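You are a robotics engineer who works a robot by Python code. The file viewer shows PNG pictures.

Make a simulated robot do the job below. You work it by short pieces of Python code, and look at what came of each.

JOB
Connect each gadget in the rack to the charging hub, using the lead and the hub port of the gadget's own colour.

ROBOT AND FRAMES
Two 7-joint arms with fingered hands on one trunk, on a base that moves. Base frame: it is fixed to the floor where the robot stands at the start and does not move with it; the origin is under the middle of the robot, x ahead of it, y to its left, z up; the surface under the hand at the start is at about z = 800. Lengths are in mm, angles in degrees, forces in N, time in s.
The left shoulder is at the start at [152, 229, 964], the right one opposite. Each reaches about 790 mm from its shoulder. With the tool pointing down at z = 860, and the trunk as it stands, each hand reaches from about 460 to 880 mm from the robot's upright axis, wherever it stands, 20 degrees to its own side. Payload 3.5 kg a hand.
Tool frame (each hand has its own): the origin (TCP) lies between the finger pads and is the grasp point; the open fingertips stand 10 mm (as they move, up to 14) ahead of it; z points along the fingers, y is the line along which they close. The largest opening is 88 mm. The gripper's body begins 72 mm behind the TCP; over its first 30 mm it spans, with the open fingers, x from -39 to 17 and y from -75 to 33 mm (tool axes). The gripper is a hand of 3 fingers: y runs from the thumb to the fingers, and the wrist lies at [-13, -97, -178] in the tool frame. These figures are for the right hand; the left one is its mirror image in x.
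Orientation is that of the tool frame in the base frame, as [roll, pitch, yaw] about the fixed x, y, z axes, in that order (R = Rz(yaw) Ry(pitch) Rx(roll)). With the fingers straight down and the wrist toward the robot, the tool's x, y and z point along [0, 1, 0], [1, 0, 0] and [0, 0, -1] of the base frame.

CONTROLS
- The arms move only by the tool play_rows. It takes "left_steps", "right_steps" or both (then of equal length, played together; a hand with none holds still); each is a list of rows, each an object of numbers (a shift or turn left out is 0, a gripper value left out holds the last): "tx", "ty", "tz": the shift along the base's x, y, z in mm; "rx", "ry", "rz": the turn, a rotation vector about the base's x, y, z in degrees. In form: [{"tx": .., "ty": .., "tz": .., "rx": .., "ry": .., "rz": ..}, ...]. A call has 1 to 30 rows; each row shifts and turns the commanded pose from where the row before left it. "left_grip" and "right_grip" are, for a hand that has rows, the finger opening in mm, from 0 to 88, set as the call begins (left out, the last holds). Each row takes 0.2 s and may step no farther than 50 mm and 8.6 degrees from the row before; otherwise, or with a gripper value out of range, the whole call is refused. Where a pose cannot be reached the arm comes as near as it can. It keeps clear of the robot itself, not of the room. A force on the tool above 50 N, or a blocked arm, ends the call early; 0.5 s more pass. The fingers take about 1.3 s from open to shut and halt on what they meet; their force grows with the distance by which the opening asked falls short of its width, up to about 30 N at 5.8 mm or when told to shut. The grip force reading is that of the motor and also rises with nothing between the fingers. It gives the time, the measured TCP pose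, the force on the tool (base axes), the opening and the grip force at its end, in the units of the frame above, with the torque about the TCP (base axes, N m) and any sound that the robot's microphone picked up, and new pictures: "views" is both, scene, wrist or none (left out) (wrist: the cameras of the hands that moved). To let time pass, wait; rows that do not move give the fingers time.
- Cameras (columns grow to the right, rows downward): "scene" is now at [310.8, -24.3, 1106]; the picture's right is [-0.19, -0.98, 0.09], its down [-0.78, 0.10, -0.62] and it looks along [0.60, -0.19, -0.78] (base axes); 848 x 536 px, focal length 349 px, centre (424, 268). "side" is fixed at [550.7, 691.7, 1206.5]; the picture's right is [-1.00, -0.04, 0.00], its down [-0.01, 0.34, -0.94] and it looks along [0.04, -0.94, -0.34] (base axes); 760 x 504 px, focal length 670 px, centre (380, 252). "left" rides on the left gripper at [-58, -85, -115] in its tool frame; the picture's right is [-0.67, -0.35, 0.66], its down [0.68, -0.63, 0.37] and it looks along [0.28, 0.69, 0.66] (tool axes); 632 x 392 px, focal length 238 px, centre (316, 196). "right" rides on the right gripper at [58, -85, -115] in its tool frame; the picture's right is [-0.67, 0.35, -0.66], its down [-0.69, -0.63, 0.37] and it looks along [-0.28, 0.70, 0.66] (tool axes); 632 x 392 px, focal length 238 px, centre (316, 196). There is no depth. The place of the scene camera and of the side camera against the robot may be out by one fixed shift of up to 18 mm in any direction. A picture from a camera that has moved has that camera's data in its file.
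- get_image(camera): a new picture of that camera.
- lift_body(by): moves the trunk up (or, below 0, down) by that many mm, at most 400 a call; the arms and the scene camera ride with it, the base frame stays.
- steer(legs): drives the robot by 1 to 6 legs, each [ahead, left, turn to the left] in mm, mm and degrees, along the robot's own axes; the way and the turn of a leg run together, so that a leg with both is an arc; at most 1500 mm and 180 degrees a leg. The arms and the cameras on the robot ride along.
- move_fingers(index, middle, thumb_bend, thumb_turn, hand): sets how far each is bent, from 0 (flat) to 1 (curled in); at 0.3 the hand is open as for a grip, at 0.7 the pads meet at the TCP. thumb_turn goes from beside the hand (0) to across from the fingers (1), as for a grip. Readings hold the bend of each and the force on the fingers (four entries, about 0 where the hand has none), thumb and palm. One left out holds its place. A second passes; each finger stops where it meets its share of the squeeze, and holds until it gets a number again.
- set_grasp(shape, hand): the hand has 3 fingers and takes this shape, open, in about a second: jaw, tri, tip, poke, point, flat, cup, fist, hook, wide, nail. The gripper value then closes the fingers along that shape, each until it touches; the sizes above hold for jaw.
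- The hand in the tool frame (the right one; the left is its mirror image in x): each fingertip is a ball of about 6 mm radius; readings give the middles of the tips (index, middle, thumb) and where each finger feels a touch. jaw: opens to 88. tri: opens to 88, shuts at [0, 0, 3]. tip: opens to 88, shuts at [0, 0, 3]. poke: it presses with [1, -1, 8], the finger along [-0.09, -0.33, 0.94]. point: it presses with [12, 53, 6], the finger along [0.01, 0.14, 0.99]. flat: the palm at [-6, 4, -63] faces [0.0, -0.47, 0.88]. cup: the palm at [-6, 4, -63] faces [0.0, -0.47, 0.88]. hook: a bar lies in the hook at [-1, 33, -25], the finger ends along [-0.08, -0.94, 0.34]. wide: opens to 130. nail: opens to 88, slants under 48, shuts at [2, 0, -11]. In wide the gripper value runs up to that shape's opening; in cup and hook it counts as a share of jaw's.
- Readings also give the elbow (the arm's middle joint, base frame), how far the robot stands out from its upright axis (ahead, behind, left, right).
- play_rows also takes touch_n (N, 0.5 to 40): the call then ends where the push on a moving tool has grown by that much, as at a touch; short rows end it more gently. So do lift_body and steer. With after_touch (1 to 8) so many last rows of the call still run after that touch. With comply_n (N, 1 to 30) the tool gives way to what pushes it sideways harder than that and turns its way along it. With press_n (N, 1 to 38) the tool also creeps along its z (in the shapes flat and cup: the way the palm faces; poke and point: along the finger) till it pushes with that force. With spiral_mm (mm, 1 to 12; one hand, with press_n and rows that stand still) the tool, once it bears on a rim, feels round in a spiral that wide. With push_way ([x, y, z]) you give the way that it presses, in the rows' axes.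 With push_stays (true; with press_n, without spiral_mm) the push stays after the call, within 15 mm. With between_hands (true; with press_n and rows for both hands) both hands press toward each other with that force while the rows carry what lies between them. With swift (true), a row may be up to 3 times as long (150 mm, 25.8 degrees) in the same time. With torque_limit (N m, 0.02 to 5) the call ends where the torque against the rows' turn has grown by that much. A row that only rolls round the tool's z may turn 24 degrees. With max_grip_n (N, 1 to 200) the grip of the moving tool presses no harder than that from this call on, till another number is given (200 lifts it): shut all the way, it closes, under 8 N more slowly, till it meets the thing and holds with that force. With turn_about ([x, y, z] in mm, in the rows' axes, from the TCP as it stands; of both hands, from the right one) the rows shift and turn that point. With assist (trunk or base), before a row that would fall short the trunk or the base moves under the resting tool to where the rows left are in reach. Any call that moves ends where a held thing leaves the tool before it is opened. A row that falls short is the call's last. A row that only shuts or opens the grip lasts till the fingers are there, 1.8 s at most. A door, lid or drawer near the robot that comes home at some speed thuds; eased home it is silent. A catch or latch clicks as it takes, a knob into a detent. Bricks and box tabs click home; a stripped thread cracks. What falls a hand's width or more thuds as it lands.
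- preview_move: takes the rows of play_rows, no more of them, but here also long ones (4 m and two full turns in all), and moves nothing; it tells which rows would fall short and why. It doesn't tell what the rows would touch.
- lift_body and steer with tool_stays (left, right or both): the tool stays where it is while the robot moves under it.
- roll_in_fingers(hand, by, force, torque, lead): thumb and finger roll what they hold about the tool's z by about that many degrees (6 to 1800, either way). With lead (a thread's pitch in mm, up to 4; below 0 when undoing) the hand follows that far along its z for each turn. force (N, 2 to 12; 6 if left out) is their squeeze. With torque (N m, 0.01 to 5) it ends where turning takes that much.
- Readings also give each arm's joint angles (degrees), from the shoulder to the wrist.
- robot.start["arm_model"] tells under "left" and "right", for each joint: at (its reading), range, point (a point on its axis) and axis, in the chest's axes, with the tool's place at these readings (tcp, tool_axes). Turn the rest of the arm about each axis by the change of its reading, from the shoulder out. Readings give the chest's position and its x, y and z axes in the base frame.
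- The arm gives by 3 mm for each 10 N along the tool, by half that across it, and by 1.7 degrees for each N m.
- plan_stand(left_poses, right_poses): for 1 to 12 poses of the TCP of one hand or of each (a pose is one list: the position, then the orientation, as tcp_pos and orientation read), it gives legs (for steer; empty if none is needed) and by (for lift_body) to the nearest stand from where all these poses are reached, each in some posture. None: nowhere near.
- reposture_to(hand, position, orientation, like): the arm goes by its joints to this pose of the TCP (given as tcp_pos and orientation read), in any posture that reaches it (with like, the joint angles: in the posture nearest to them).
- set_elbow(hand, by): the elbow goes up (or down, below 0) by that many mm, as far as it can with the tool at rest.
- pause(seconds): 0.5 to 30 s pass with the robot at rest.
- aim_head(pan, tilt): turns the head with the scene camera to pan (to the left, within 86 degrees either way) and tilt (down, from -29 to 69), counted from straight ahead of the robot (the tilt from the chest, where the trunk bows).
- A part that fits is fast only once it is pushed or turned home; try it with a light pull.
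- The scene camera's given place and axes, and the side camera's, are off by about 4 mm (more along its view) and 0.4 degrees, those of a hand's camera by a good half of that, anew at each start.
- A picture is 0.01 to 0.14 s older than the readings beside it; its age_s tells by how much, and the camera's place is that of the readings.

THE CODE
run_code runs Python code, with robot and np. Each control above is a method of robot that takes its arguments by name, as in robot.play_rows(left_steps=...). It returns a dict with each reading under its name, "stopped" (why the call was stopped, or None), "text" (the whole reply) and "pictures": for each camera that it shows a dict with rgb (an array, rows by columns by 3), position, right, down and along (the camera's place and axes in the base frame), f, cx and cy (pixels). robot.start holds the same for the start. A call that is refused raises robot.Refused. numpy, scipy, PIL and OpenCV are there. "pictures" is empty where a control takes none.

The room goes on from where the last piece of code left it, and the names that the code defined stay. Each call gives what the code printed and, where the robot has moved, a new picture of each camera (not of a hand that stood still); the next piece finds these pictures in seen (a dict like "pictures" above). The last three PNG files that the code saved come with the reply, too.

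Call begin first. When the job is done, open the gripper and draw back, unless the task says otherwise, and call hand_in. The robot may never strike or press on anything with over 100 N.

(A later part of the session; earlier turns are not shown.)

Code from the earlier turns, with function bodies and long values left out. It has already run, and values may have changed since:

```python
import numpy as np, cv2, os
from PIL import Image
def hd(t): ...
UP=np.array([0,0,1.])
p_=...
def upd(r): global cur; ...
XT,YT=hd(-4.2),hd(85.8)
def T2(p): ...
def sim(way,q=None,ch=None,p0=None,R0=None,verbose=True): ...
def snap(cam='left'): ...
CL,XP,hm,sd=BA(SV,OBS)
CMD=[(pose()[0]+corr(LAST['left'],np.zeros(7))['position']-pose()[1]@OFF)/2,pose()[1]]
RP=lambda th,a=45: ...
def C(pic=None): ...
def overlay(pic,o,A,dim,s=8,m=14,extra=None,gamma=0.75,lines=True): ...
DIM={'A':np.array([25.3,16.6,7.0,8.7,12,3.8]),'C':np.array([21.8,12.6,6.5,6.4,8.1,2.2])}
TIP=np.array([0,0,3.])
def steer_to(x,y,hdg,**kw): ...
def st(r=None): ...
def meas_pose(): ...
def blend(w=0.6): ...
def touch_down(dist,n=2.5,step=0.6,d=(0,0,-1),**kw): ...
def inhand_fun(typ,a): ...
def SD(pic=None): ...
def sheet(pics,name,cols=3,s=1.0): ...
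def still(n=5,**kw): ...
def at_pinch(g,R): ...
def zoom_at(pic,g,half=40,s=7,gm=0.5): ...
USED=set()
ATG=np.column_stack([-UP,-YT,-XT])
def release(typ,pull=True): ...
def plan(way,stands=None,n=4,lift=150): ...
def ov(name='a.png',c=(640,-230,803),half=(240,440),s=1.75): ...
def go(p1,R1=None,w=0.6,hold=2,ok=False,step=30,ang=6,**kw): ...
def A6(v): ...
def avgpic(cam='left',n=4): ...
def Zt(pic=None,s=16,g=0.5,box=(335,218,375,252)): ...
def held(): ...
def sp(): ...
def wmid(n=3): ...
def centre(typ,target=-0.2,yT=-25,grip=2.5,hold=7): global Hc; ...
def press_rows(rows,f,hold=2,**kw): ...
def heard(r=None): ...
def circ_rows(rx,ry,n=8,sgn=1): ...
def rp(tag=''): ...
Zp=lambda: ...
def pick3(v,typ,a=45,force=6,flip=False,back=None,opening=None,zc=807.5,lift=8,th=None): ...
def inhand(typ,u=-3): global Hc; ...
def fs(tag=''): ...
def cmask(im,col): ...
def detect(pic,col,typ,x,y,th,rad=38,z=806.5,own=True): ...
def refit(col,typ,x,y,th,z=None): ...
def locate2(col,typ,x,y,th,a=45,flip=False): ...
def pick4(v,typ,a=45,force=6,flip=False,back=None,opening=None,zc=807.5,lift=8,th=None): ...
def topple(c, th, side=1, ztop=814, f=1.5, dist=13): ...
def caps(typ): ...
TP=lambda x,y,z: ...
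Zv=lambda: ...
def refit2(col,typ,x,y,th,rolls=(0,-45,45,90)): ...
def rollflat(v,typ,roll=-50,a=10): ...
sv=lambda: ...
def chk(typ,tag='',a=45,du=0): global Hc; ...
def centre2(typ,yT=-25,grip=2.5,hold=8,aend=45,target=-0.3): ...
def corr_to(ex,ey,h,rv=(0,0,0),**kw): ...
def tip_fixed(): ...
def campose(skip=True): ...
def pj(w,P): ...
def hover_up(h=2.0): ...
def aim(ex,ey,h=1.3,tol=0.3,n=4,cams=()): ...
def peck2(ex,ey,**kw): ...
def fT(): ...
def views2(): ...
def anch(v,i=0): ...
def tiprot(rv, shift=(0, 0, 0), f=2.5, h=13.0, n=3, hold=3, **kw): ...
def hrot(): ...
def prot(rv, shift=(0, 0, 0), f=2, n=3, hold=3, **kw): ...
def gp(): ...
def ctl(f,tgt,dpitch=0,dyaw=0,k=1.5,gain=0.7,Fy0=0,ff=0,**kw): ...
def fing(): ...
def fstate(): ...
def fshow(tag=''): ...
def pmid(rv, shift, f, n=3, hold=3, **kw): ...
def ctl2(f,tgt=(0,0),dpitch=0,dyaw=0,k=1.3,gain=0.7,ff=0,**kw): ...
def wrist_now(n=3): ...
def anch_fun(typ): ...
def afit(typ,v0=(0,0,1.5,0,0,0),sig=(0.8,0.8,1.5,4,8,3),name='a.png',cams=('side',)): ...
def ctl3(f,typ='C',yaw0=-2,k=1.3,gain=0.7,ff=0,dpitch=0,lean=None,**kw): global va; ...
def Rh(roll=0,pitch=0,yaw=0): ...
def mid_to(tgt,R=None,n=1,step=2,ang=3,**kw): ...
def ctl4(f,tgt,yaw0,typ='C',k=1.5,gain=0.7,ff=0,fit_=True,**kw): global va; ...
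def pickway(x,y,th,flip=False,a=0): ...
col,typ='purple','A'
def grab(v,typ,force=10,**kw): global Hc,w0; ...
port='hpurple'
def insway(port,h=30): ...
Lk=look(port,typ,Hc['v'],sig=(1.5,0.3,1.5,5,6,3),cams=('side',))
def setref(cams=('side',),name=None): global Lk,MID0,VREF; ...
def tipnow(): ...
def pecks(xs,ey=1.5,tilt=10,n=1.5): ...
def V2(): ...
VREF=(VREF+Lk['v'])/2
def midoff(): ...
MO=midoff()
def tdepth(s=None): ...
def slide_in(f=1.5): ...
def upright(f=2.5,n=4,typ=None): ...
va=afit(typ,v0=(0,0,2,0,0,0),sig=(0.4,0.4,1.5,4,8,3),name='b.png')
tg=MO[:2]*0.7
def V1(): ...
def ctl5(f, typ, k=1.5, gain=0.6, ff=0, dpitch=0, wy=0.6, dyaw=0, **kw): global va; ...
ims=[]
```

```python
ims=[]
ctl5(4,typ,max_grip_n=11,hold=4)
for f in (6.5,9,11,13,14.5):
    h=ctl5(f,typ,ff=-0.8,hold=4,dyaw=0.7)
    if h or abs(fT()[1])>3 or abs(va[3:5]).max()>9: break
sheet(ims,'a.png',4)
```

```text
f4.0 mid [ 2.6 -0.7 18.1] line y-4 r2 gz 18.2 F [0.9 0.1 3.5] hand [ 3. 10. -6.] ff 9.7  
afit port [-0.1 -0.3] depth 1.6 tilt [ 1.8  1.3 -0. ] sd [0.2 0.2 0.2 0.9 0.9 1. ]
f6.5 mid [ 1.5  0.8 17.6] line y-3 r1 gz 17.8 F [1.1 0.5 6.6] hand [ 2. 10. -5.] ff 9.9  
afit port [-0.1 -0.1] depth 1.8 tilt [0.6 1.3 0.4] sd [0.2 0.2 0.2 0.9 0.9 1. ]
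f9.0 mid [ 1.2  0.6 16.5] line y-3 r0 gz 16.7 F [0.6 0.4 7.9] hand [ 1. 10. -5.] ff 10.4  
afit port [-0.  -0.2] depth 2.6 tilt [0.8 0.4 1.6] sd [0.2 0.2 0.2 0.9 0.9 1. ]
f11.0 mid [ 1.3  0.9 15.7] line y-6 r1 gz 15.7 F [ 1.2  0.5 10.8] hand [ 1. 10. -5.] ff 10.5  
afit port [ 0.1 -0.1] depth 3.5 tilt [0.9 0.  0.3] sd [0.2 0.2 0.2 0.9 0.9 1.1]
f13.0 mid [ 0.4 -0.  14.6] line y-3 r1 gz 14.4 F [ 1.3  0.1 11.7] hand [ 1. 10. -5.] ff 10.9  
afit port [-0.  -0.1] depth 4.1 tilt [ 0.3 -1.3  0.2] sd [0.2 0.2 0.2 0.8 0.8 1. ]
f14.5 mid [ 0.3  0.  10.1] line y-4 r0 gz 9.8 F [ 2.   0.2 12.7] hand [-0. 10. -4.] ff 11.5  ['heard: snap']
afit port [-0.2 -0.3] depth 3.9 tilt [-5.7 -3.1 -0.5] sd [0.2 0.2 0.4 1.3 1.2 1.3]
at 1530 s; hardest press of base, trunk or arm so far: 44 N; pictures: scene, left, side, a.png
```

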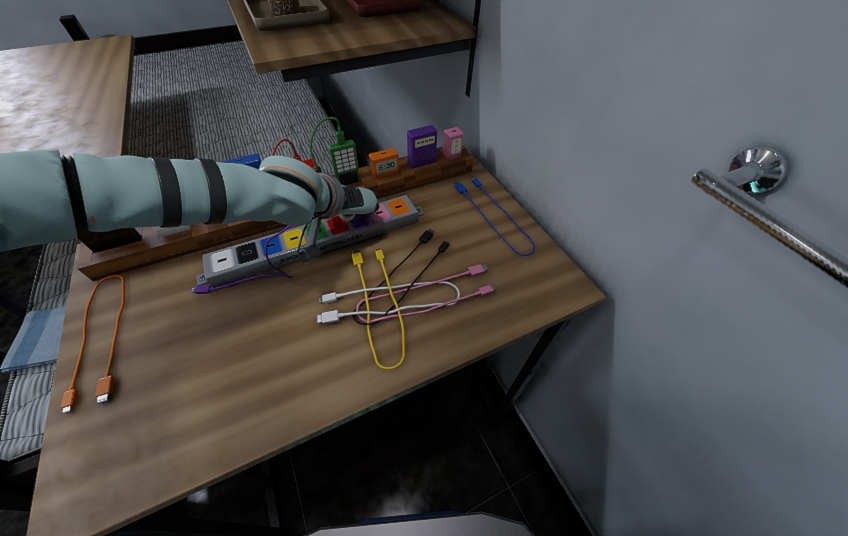

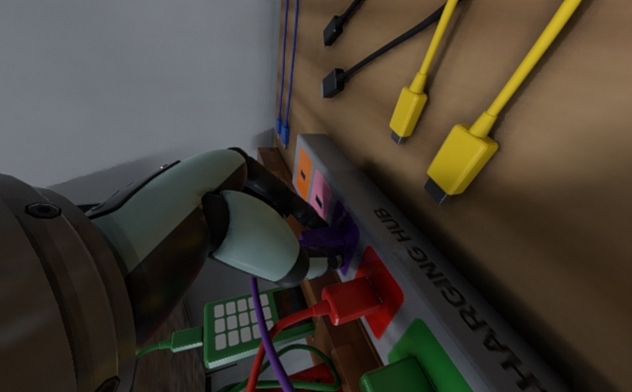

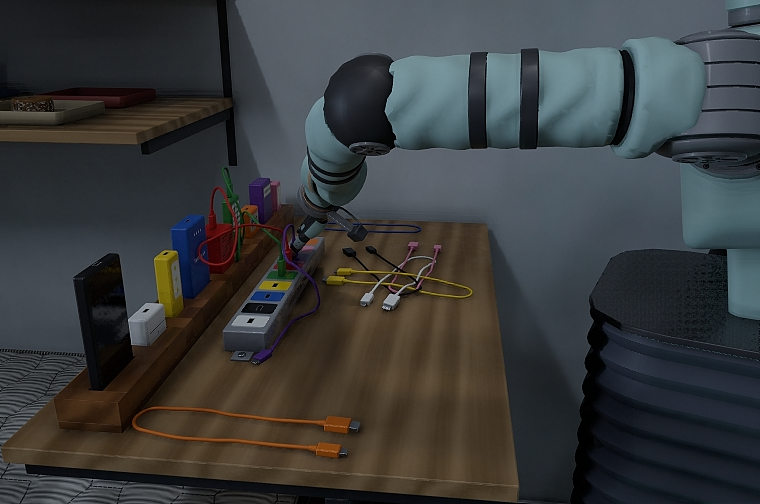

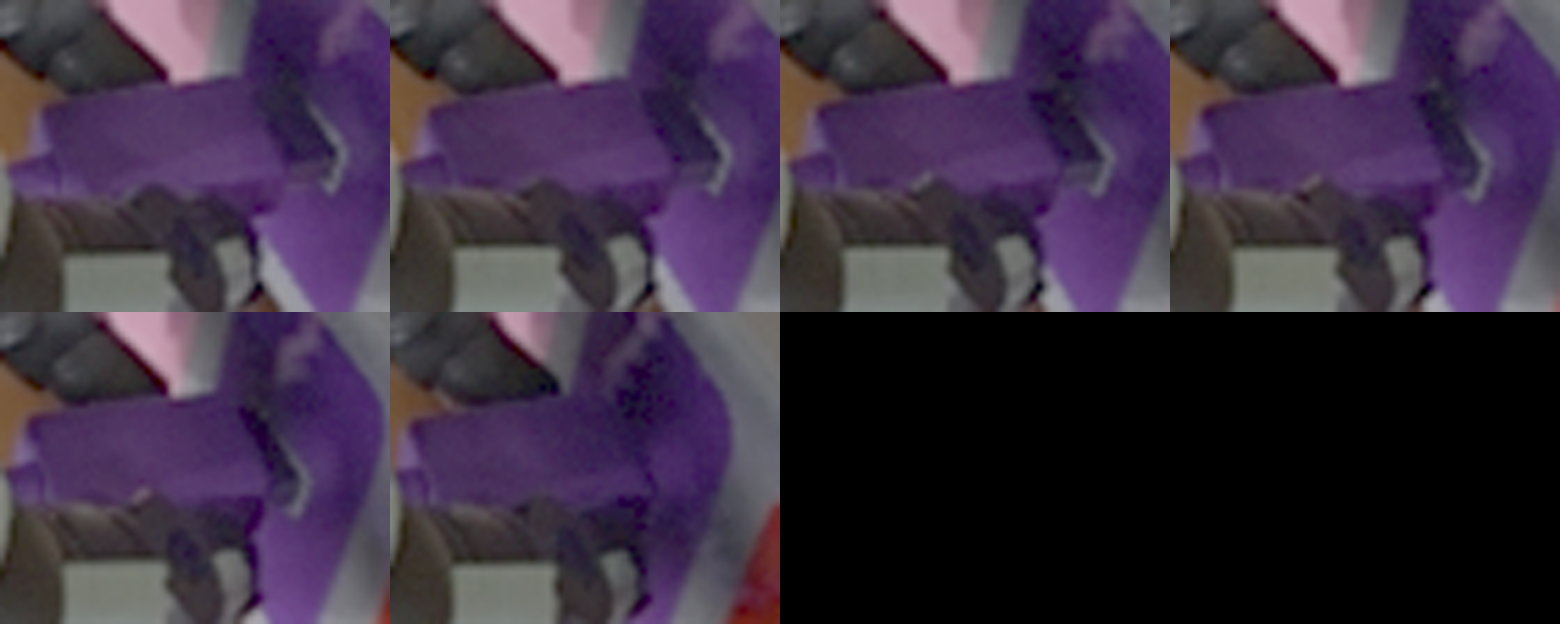

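```python
def finish(typ,f=14):
    pmid([0,0,0],[0,0,0],f,n=1,hold=4);fshow('home')
    pmid(XT*2,[0,0,0],4,n=1,hold=4);release(typ,pull=False);USED.add(port)
    go(CMD[0]+[-30,0,40],step=10)
    return [overlay(SD(avgpic('side',3)),XP[port],ATG,DIM[typ],s=8,m=16,gamma=0.6),overlay(C(snap()),XP[port],ATG,DIM[typ],s=6,m=16,gamma=0.5)]
im=finish(typ)
go(*at_pinch([620,-170,930],RP(-130,10)))
steer_to(60,-100,-15,tool_stays='left')
go(*at_pinch([660,-90,880],RP(-200,0)))
sheet(im,'b.png',2);Image.fromarray(cv2.resize(snap()['rgb'],None,fx=2,fy=2,interpolation=cv2.INTER_CUBIC)).save('c.png');ov('a.png',c=(660,-80,803),half=(130,260),s=3);st()
```

```text
home mid [1.2 1.4 9.5] line y-3 r2 gz 9.2 F [ 1.3  0.2 13. ] hand [-0. 10. -4.] ff 10.7  
t 1538.9 stop None dev [ 0.3 -1.1  0.6] [0. 0. 0.] F [0.2, 0.4, -0.3] [-0.16, -0.3, -0.11] w 25.5 gf 0.0 ff [0.1, 0.1, 0.0, 0.0, 0.0, 0.0] q [100.  46. -98.  92.  62. -35.  19.] 
steer None [59.2, -98.7, -14.7] [607.0, 252.0, 463.0, 369.0]
t 1550.7 stop None dev [0.2 0.  0.2] [-0.3 -0.  -0.1] F [0.8, -1.0, 0.0] [0.05, 0.34, -0.56] w 25.5 gf 0.2 ff [0.0, 0.0, 0.1, 0.0, 0.1, 0.1] q [ 80.  53. -68.  70. 144. -81. -47.]
at 1551 s; hardest press of base, trunk or arm so far: 44 N; pictures: scene, right, left, side, b.png, c.png, a.png
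```

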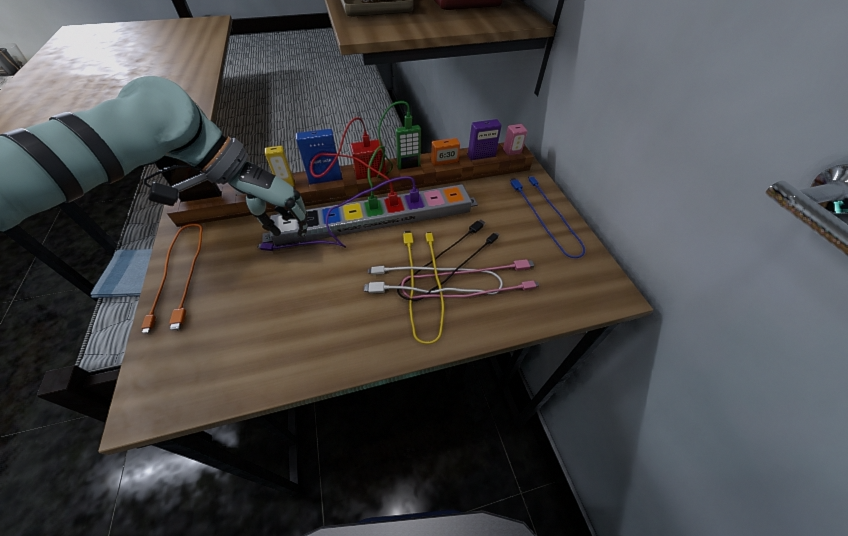

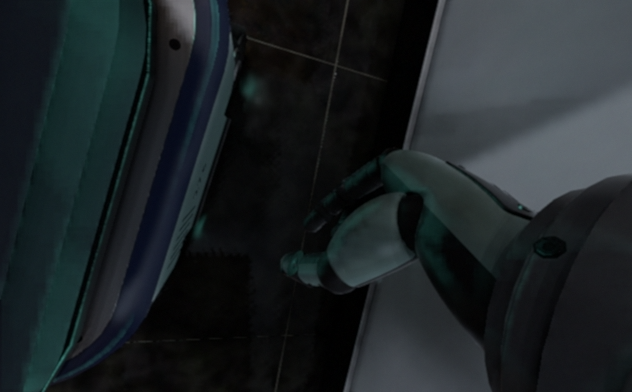

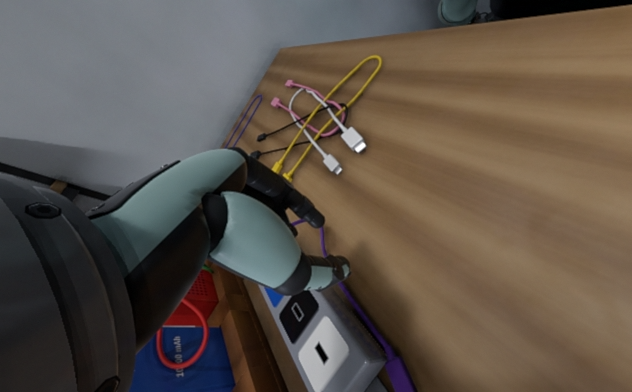

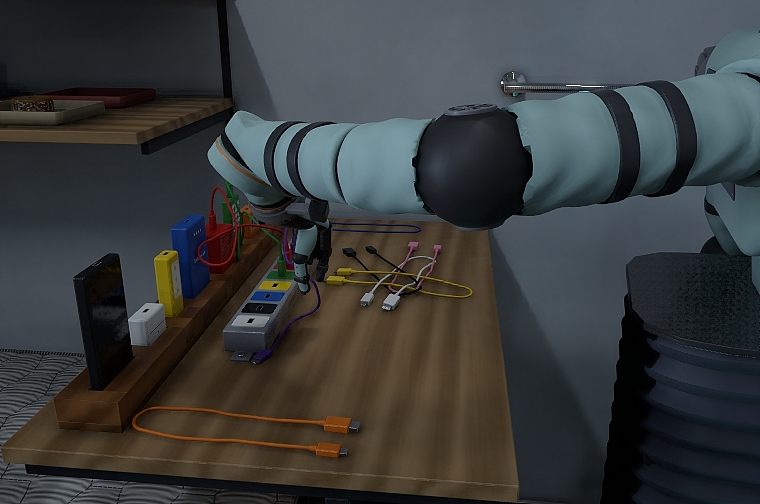

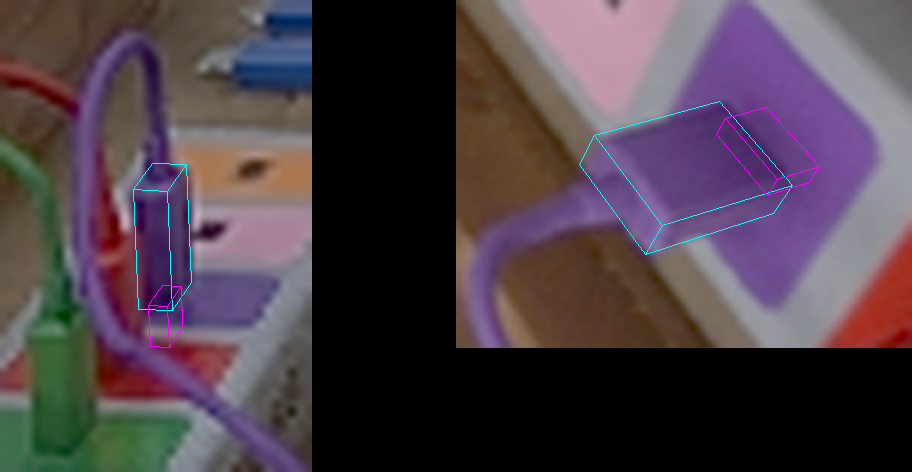

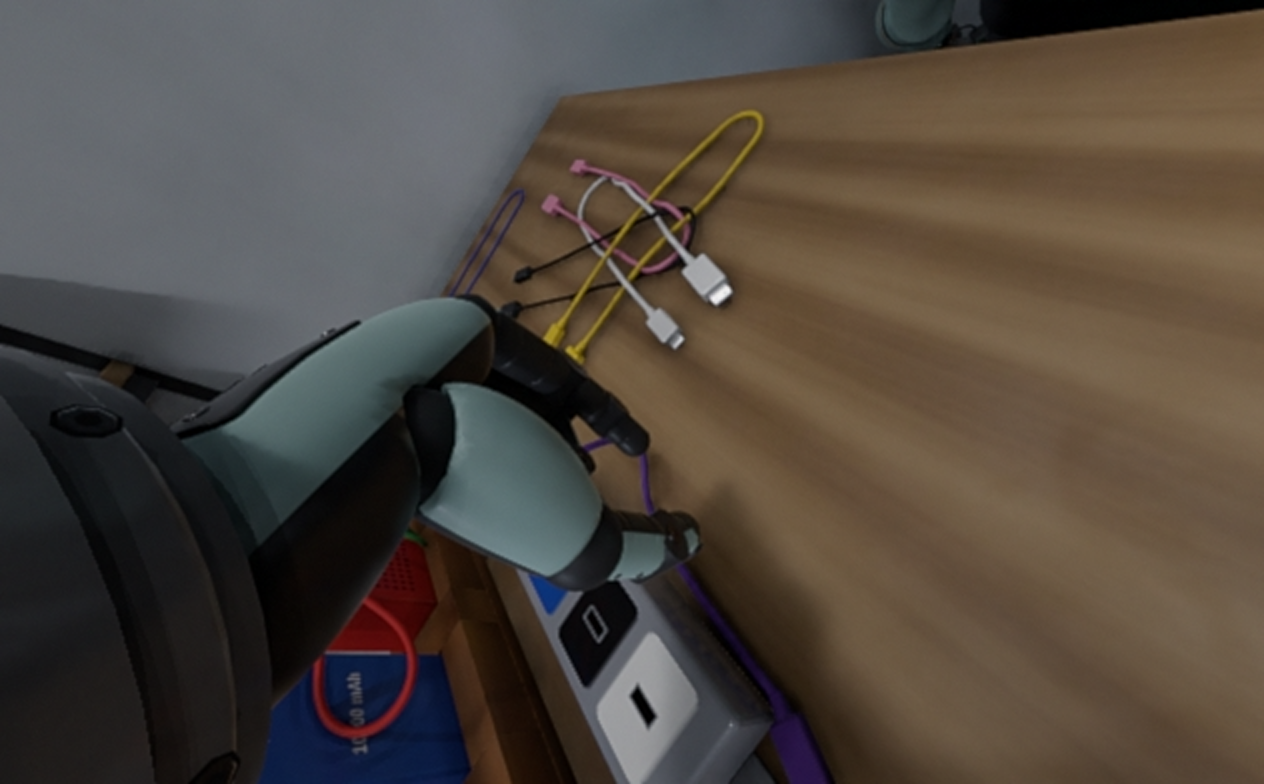

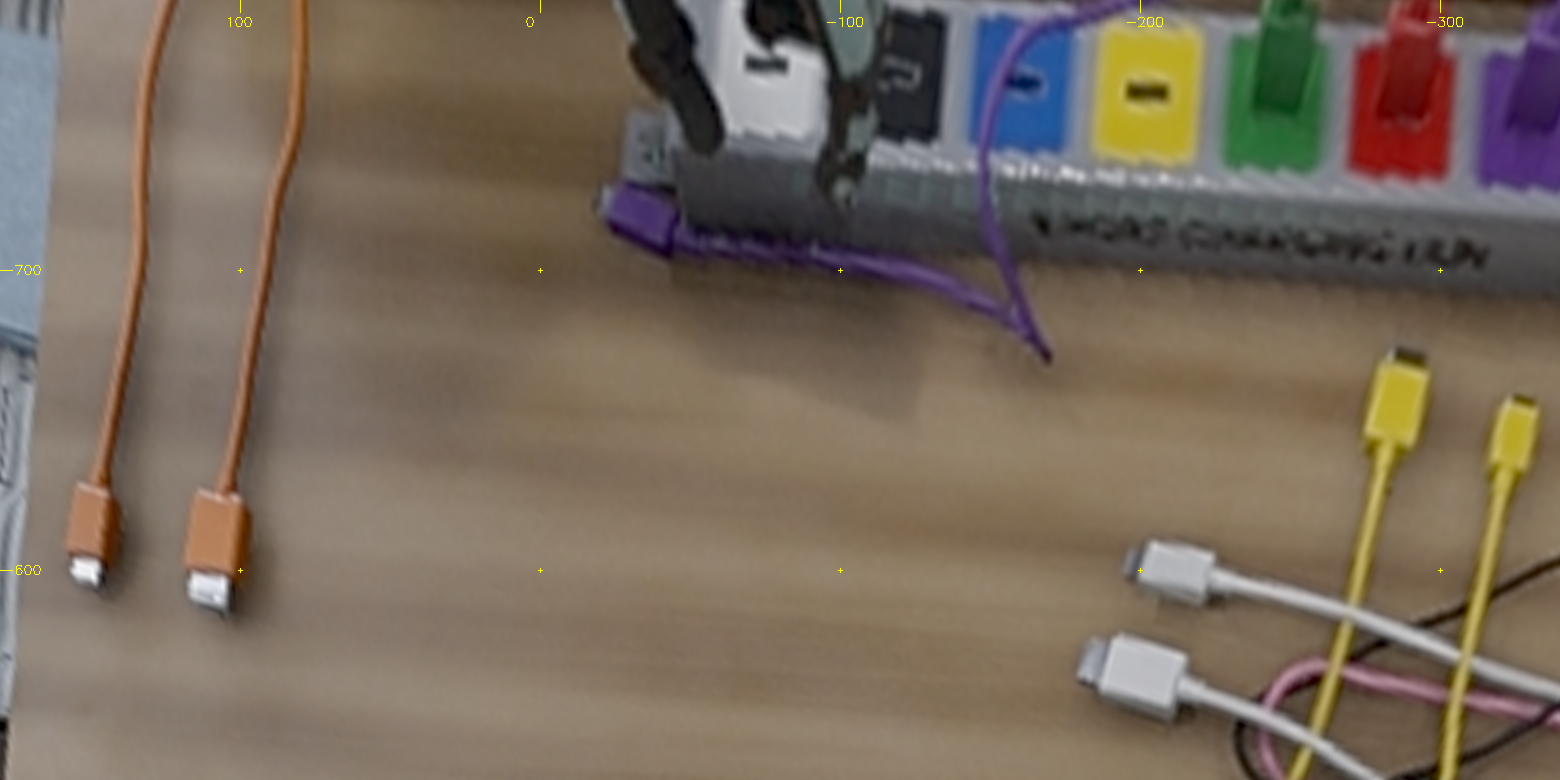

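```python
typ='C'
go(*at_pinch([700,5,860],RP(-100,0)),left_grip=22)
w=C(avgpic(n=3));S_=SD(avgpic('side',4));P=np.array([718,-30,804.])
sheet([zoom_at(w,P,45,7) if False else overlay(w,np.array([721,-22,804.]),A6([0,0,0,72,0,0]),DIM['C'],s=7,m=35,gamma=0.55,lines=False),overlay(S_,np.array([721,-22,804.]),A6([0,0,0,72,0,0]),DIM['C'],s=10,m=25,gamma=0.55,lines=False)],'a.png',2)
v,im=refit2('purple','C',721,-22,75);sheet(im,'b.png',3)
```

```text
detect 0.86 [721.5 -27.8] 60
  roll0 0 iou 0.782 [721.6 -27.9 802.7  63.4   1.8  -6.1]
  roll0 -45 iou 0.777 [721.8 -28.1 804.4  62.3   0.9 -41.7]
  roll0 45 iou 0.623 [722.1 -27.7 805.6  68.4  -7.3  38.2]
  roll0 90 iou 0.767 [721.6 -27.4 803.6  59.9   4.8 116.5]
at 1557 s; hardest press of base, trunk or arm so far: 44 N; pictures: scene, left, side, a.png, b.png
```

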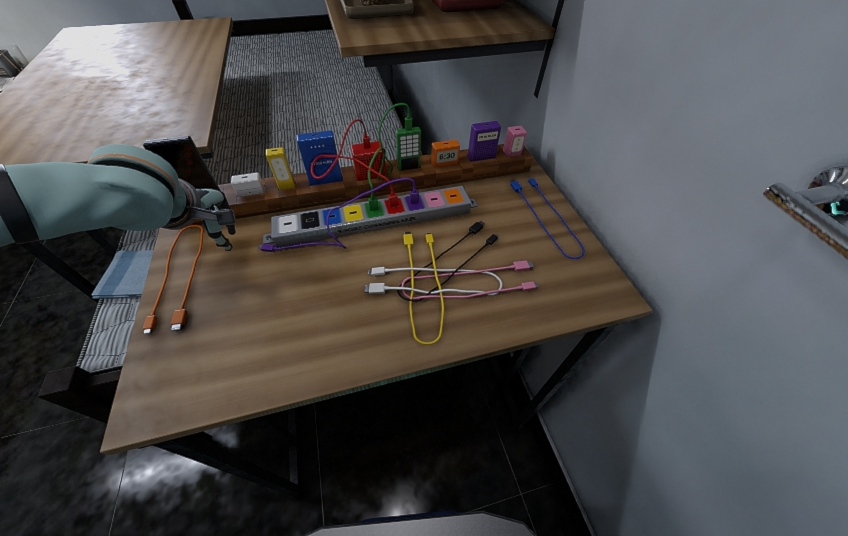

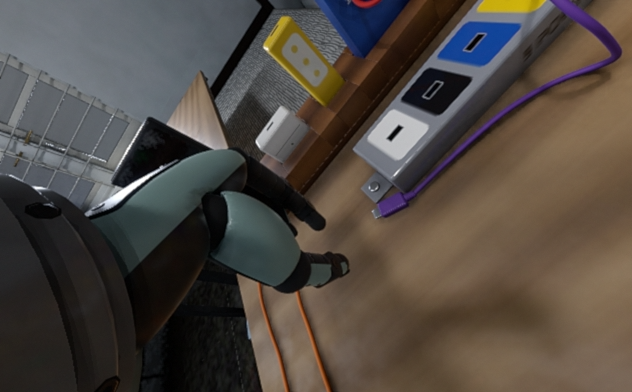

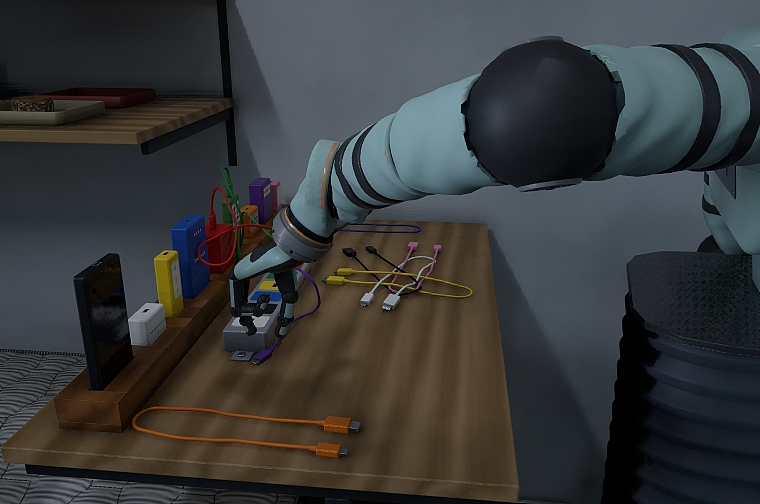

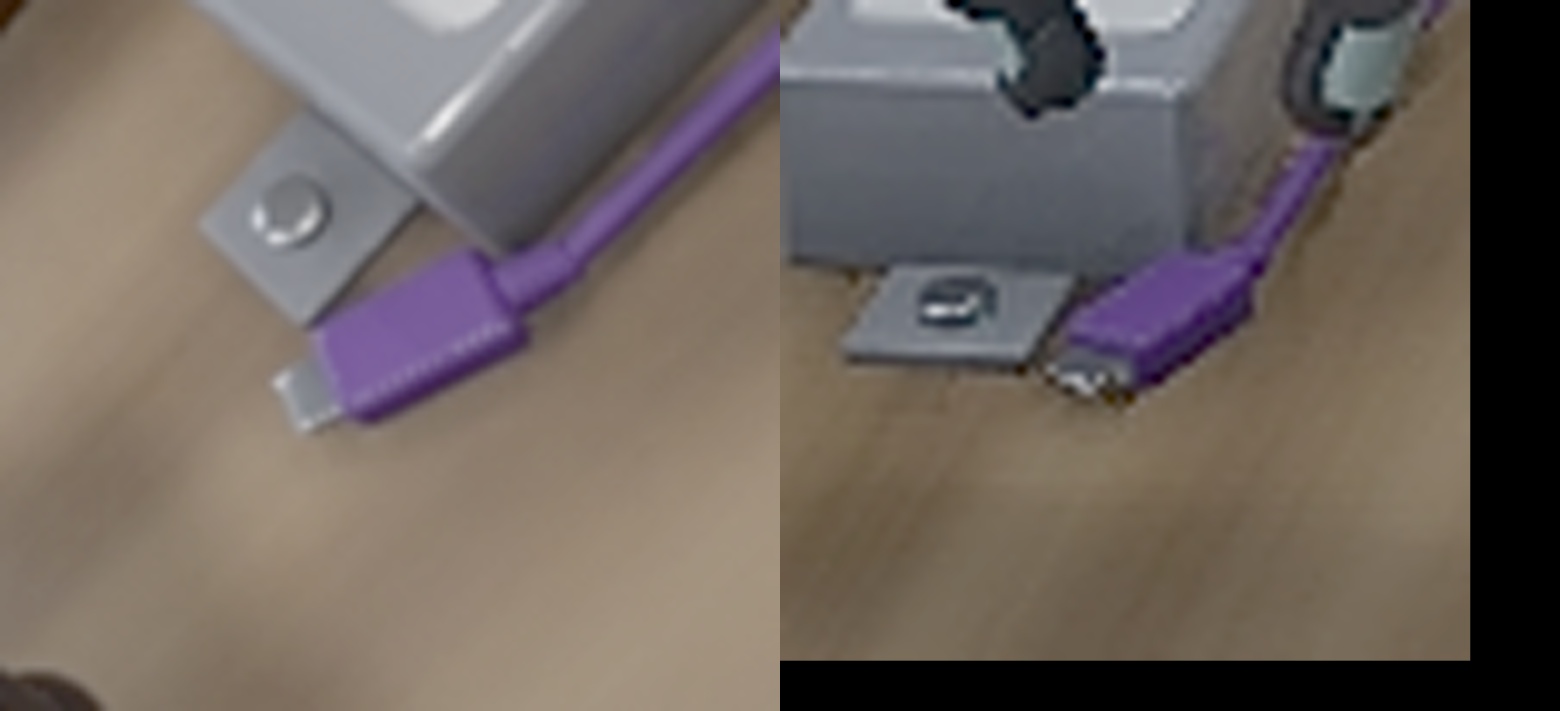

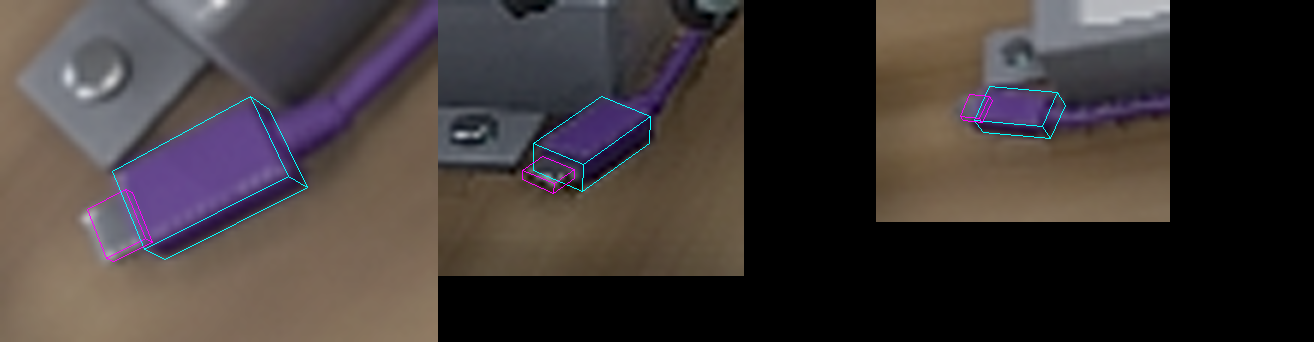

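```python
def slide_plug(v,typ,to,th1,flip,back=6,f=2.0,gap=4):
    th=v[3];g=np.array([v[0],v[1],0])-hd(th)*back;fl=180 if flip else 0
    R0=RP(th+fl,0);R1=RP(th1+fl,0);zt=800+DIM[typ][2]+6
    print(sim([at_pinch(g+[0,0,zt+25],R0),at_pinch(g+[0,0,zt],R0),at_pinch([to[0],to[1],zt],R1)],verbose=False))
    go(*at_pinch(g+[0,0,zt+28],R0),left_grip=gap,max_grip_n=200,step=15);still(3)
    go(*at_pinch(g+[0,0,zt+6],R0),step=5,w=0.4);r=touch_down(10,n=1.2,step=0.5);zz=(meas_pose()[0]+R0@TIP)[2];print('touch',round(zz,1),cur['left_finger forces']);im=[Zv()]
    if not zt-4<zz<zt+3: raise RuntimeError('odd height')
    d=np.array([to[0]-g[0],to[1]-g[1],0]);n=int(max(np.linalg.norm(d)/5,abs(th1-th)/4))+1
    rows=[dict(tx=float(d[0]/n),ty=float(d[1]/n),rz=float((th1-th)/n))]*n
    for i in range(0,n,25): press_rows(rows[i:i+25],f,hold=2)
    im.append(Zv());still(1);blend(1.0);go(CMD[0]+[0,0,8],step=2,w=0,hold=0);go(CMD[0]+[0,0,35],step=12);return im
im=slide_plug(v,'C',(640,-25),100,True)
v,im2=refit('purple','C',640,-19,100);sheet(im+im2,'a.png',3)
```

```text
(array([ 80.3,  60.2, -87.4, 108. ,  67.2, -88.3, 130.3]), np.float64(0.08092017852530538), (-6.2, 'hub', 'h12'))
touch 813.7 [0.1, 0.1, 0.0, 0.0, 0.0, 0.1]
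detect 0.0 [686.8  16.4] 50
fit6 [688.7  15.6 803.5  47.7   1.3  -1.1] sd [0.6 0.7 1.1 2.4 3.  2.8] shifts [ 0.  -0.   0.  -0.1  0.  -0.1]
at 1567 s; hardest press of base, trunk or arm so far: 44 N; pictures: scene, left, side, a.png
```

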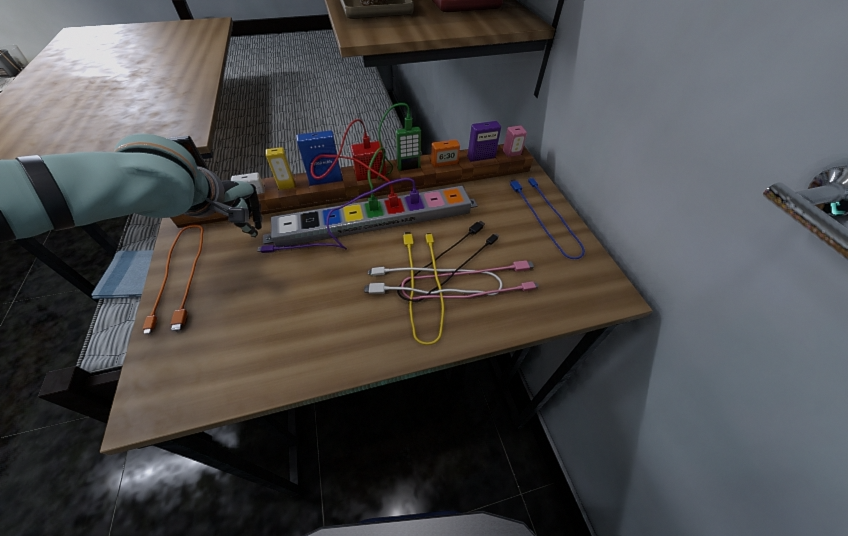

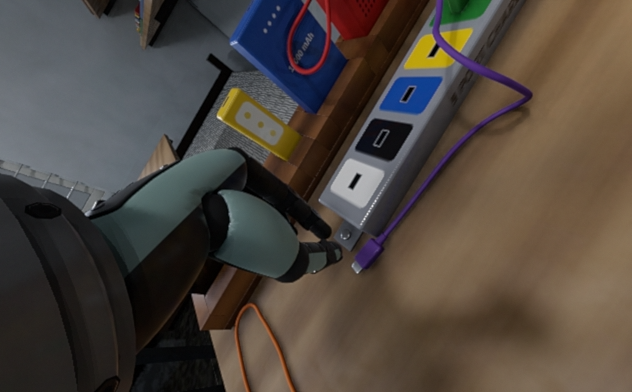

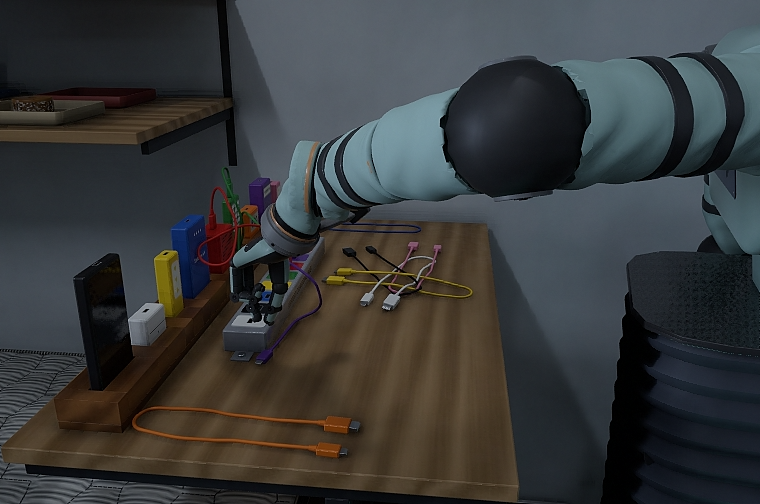

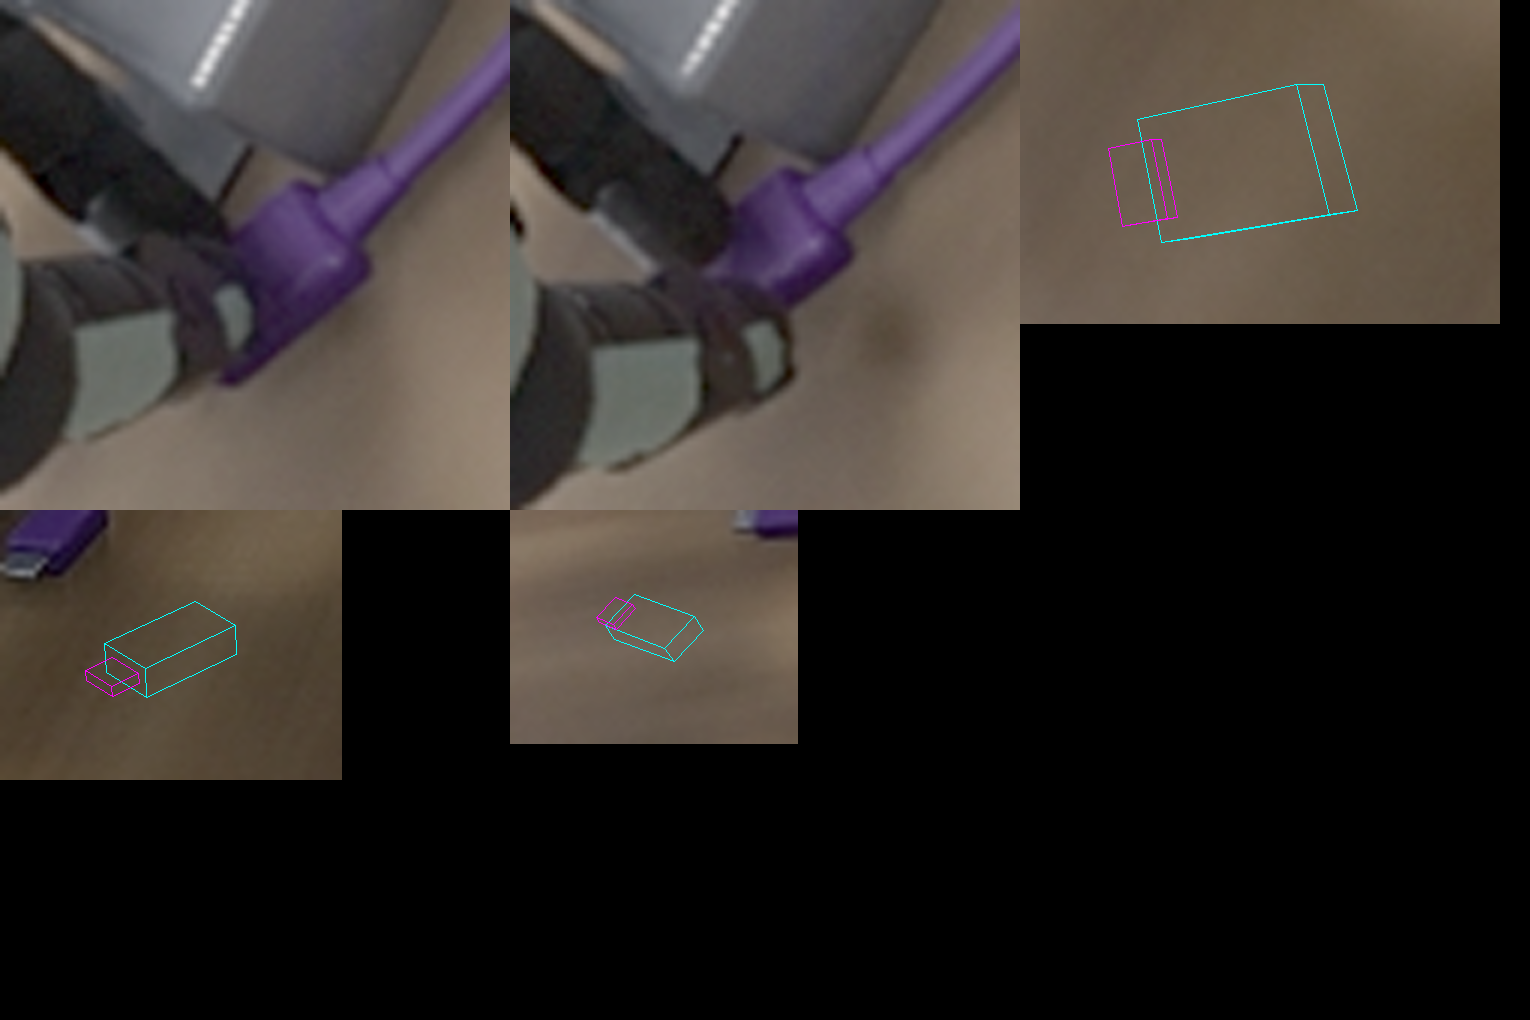

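```python
print(CMD[0],cur['left_joint angles'])
v,im2=refit('purple','C',719,-27,72);sheet(im2,'a.png',3)
th=v[3];g=np.array([v[0],v[1],0])-hd(th)*6;R0=RP(th+180,0)
go(*at_pinch(g+[0,0,824],R0),step=8,left_grip=6);r=touch_down(16,n=1.2,step=0.5);still(2);print(r['stopped'],(meas_pose()[0]+R0@TIP),cur['left_finger forces'],cur['left_mean force'],cur['left_fingertips'])
r=press_rows([dict(tx=-3.,ty=0.5,rz=1.)]*4,2.0,hold=2);print(r['text'][:1500])
```

```text
[711.7 -33.3 860.8] [83.6, 65.2, -84.5, 93.9, 73.5, -52.8, 68.4]
detect 0.88 [715.2 -25.7] 77
fit6 [716.5 -25.8 804.1  76.6  -1.3  -3.4] sd [0.3 0.1 0.5 0.5 0.7 0.8] shifts [-0.6 -0.1 -0.2 -0.6  1.1 -0.4]
stopped in row 25 (left hand): the force on the tool changed by as much as was asked; the commanded pose now lies on the row's line, as far along as the tool got [715.1 -32.5 813.2] [0.0, 0.0, 0.0, 0.1, 2.3, 0.0] [-0.23, -0.03, 1.22] [[-1.3, 8.9, 4.3], [6.7, -3.4, -39.7], [-0.6, -10.2, 3.6]]
time_s: 1576.3
left_tcp_pos: [704.1, -30.3, 815.7]
left_orientation: [180.0, 0.3, 71.6]
left_ft_force: [1.0, -0.8, 2.3]
left_mean force: [0.19, -0.12, 1.29]
left_still pressing with: 2
left_wrist_torque: [-0.01, 0.01, 0.03]
left_width: 8.0
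left_grasp_force: 8.0
left_shape: tip
left_bend: [0.71, 0.95, 0.66, 1.0]
left_finger forces: [4.2, 0.0, 0.0, 0.1, 2.9, 0.1]
left_fingertips: [[-0.7, 4.9, 2.9], [7.2, -2.7, -42.4], [0.1, -6.7, 0.7]]
left_touch: [[1.2, 5.4, 8.0], -, [2.8, -7.5, 7.7]]
left_joint angles: [78.1, 62.3, -83.8, 93.7, 64.0, -54.6, 80.0]
left_elbow: [469.7, 237.2, 1099.6]
right_tcp_pos: [4.7, -388.7, 339.9]
right_orientation: [-135.8, 2.9, 49.6]
right_ft_force: [0.5, 0.2, -0.2]
right_mean force: [0.01, -0.04, -0.1]
right_wrist_torque: [0.01, -0.02, 0.04]
right_width: 20.0
right_grasp_force: 0.1
right_shape: tip
right_bend: [0.6, 0.93, 0.61, 1.0]
right_finger forces: [0.0, 0.1, 0.0, 0.0, 0.0, 0.1]
right_fingertips: [[0.4, 15.7, 3.6], [-7.8, -2.6, -39.0], [0.1, -17.0, 2.7]]
right_joint angles: [-2.8, 8.5, -3.2, 27.6, 29.2, -27.3, 15.1]
right_elbow: [9.1, -379.4, 818.1]
left joints allow a turn about the tool's z of: [20.0, -110.0]
trunk travel left (down, up): [-199.0, 256.0]
robot x, y, heading: [59.3, -98.7, -14.7]
stands out: [642.0, 252.0, 507.0, 370.0]
chest position: [82.0, -106.2, 1121.1]
chest axes: [[0.9516, -0.2528, -0.1745], [0.2567, 0.9665, -0.0002], [0.1687, -0.0447, 0.9847]]
head pan, tilt: [-4.9, 42.0]
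hardest press of base, trunk or arm so far: 44 N
sto
at 1576 s; hardest press of base, trunk or arm so far: 44 N; pictures: scene, left, side, a.png
```

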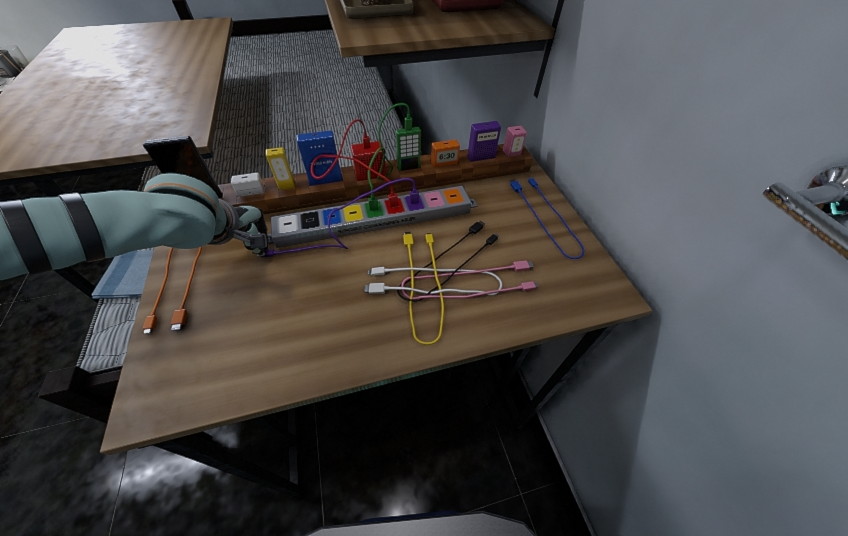

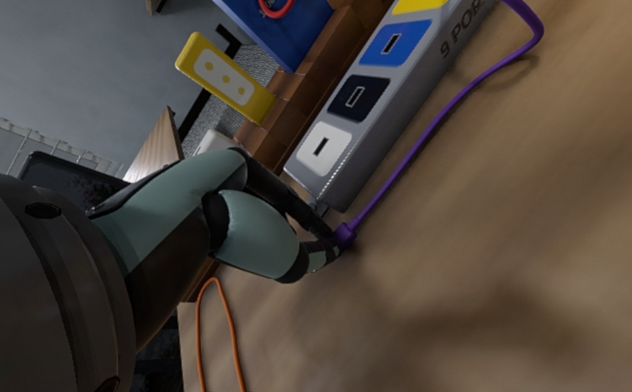

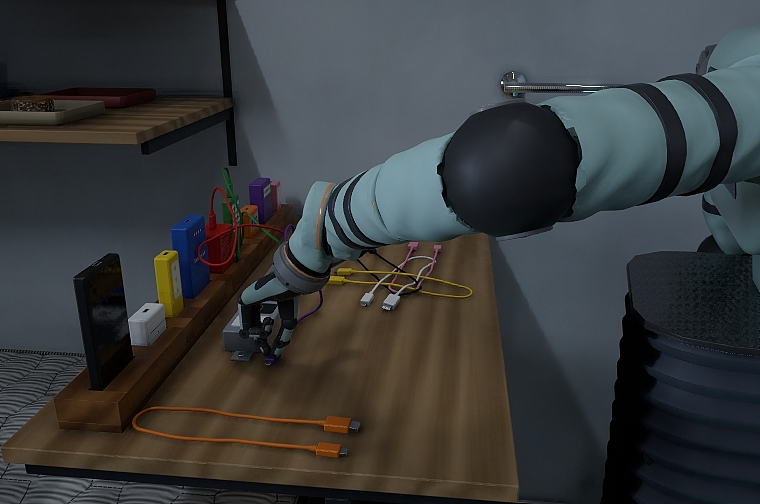

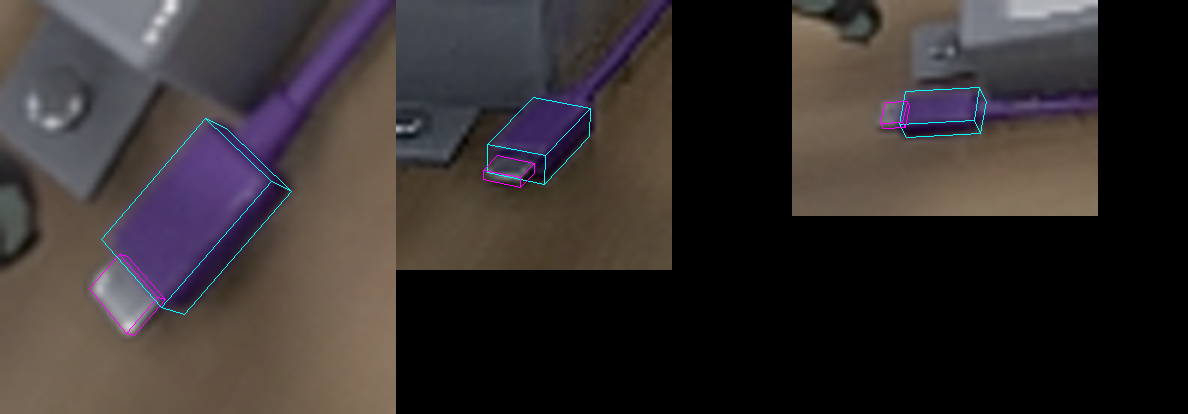

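```python
for k in range(2):
    r=press_rows([dict(tx=-4.,ty=0.3,rz=1.5)]*7,2.0,hold=1);print(r['stopped'],r['left_tcp_pos'],r['left_finger forces'])
    if r['stopped']: break
im=[Zv()];still(1);blend(1.0);p_=meas_pose()[0].copy();go(CMD[0]+[0,0,8],step=2,w=0,hold=0);go(CMD[0]+[0,0,35],step=12)
v,im2=refit('purple','C',p_[0]-1,p_[1]+6,100);sheet(im+im2,'a.png',4)
print(sim(pickway(v[0],v[1],v[3]-360),verbose=True) if False else '')
```

```text
None [676.2, -28.8, 816.0] [0.0, 0.0, 0.0, 0.0, 0.0, 0.0]
None [648.1, -26.5, 817.7] [0.0, 0.0, 0.0, 0.0, 3.6, 0.0]
STOPPED stopped in row 4 (left hand): the held thing left the tool; the commanded pose is now the measured one
Traceback (most recent call last):
  File "code221", line 4, in <module>
    im=[Zv()];still(1);blend(1.0);p_=meas_pose()[0].copy();go(CMD[0]+[0,0,8],step=2,w=0,hold=0);go(CMD[0]+[0,0,35],step=12)
                                                           ~~^^^^^^^^^^^^^^^^^^^^^^^^^^^^^^^^^^
  File "code80", line 15, in go
    raise RuntimeError('stopped: '+r['stopped'])
RuntimeError: stopped: stopped in row 4 (left hand): the held thing left the tool; the commanded pose is now the measured one
at 1582 s; hardest press of base, trunk or arm so far: 44 N; pictures: scene, left, side
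```

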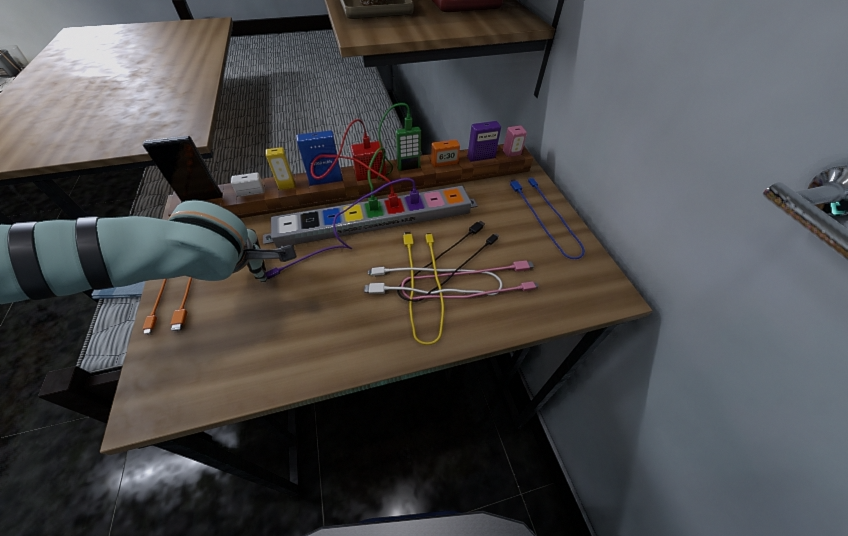

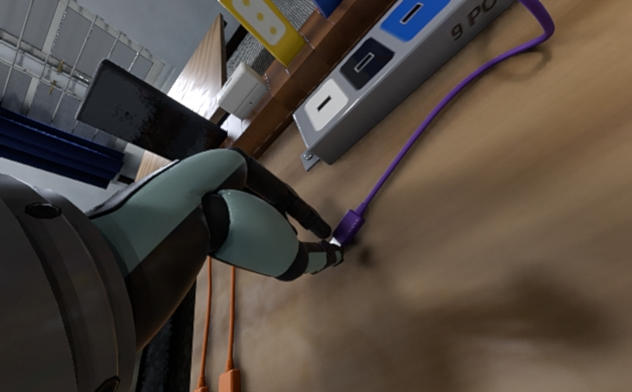

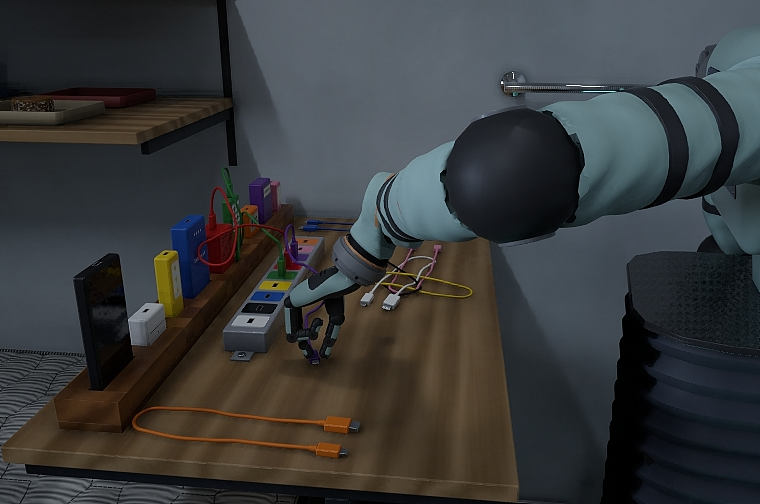

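```python
go(CMD[0]+[0,0,40],step=12,left_grip=22)
v,im2=refit('purple','C',648,-20,105)
plan(pickway(v[0],v[1],v[3]),stands=['here'])
R1=RP(v[3],0);print(sim([at_pinch([650,-40,870],RP(-170,0)),at_pinch([650,-60,860],R1),at_pinch([650,-33,808],R1)]))
sheet(im2,'a.png',3)
```

```text
detect 0.92 [649.9 -29.5] 105
fit6 [650.5 -28.5 804.7 106.1  -0.9   0.6] sd [0.2 0.1 0.3 0.3 0.5 0.7] shifts [-0.7 -0.1 -0.  -0.8  1.1 -0.6]
   [650. -40. 873.] q [ 77.  68. -74.  90. 125. -53. -24.] err 0.1 elb [ 457.  265. 1114.] (45.0, 'hub', 'h12')
   [650. -60. 863.] q [  84.   33.  -64.   37.  161. -137.  -74.] err 0.1 elb [ 496.   91. 1074.] (45.0, 'hub', 'h12')
   [650. -33. 811.] q [  78.   32.  -63.   33.  153. -133.  -84.] err 0.1 elb [ 490.   97. 1047.] (14.0, 'table', 'h12')
(array([  78.4,   32.3,  -62.6,   33.1,  153.5, -133.2,  -83.6]), np.float64(0.07731016448796174), (14.0, 'table', 'h12'))
at 1584 s; hardest press of base, trunk or arm so far: 44 N; pictures: scene, left, side, a.png
```

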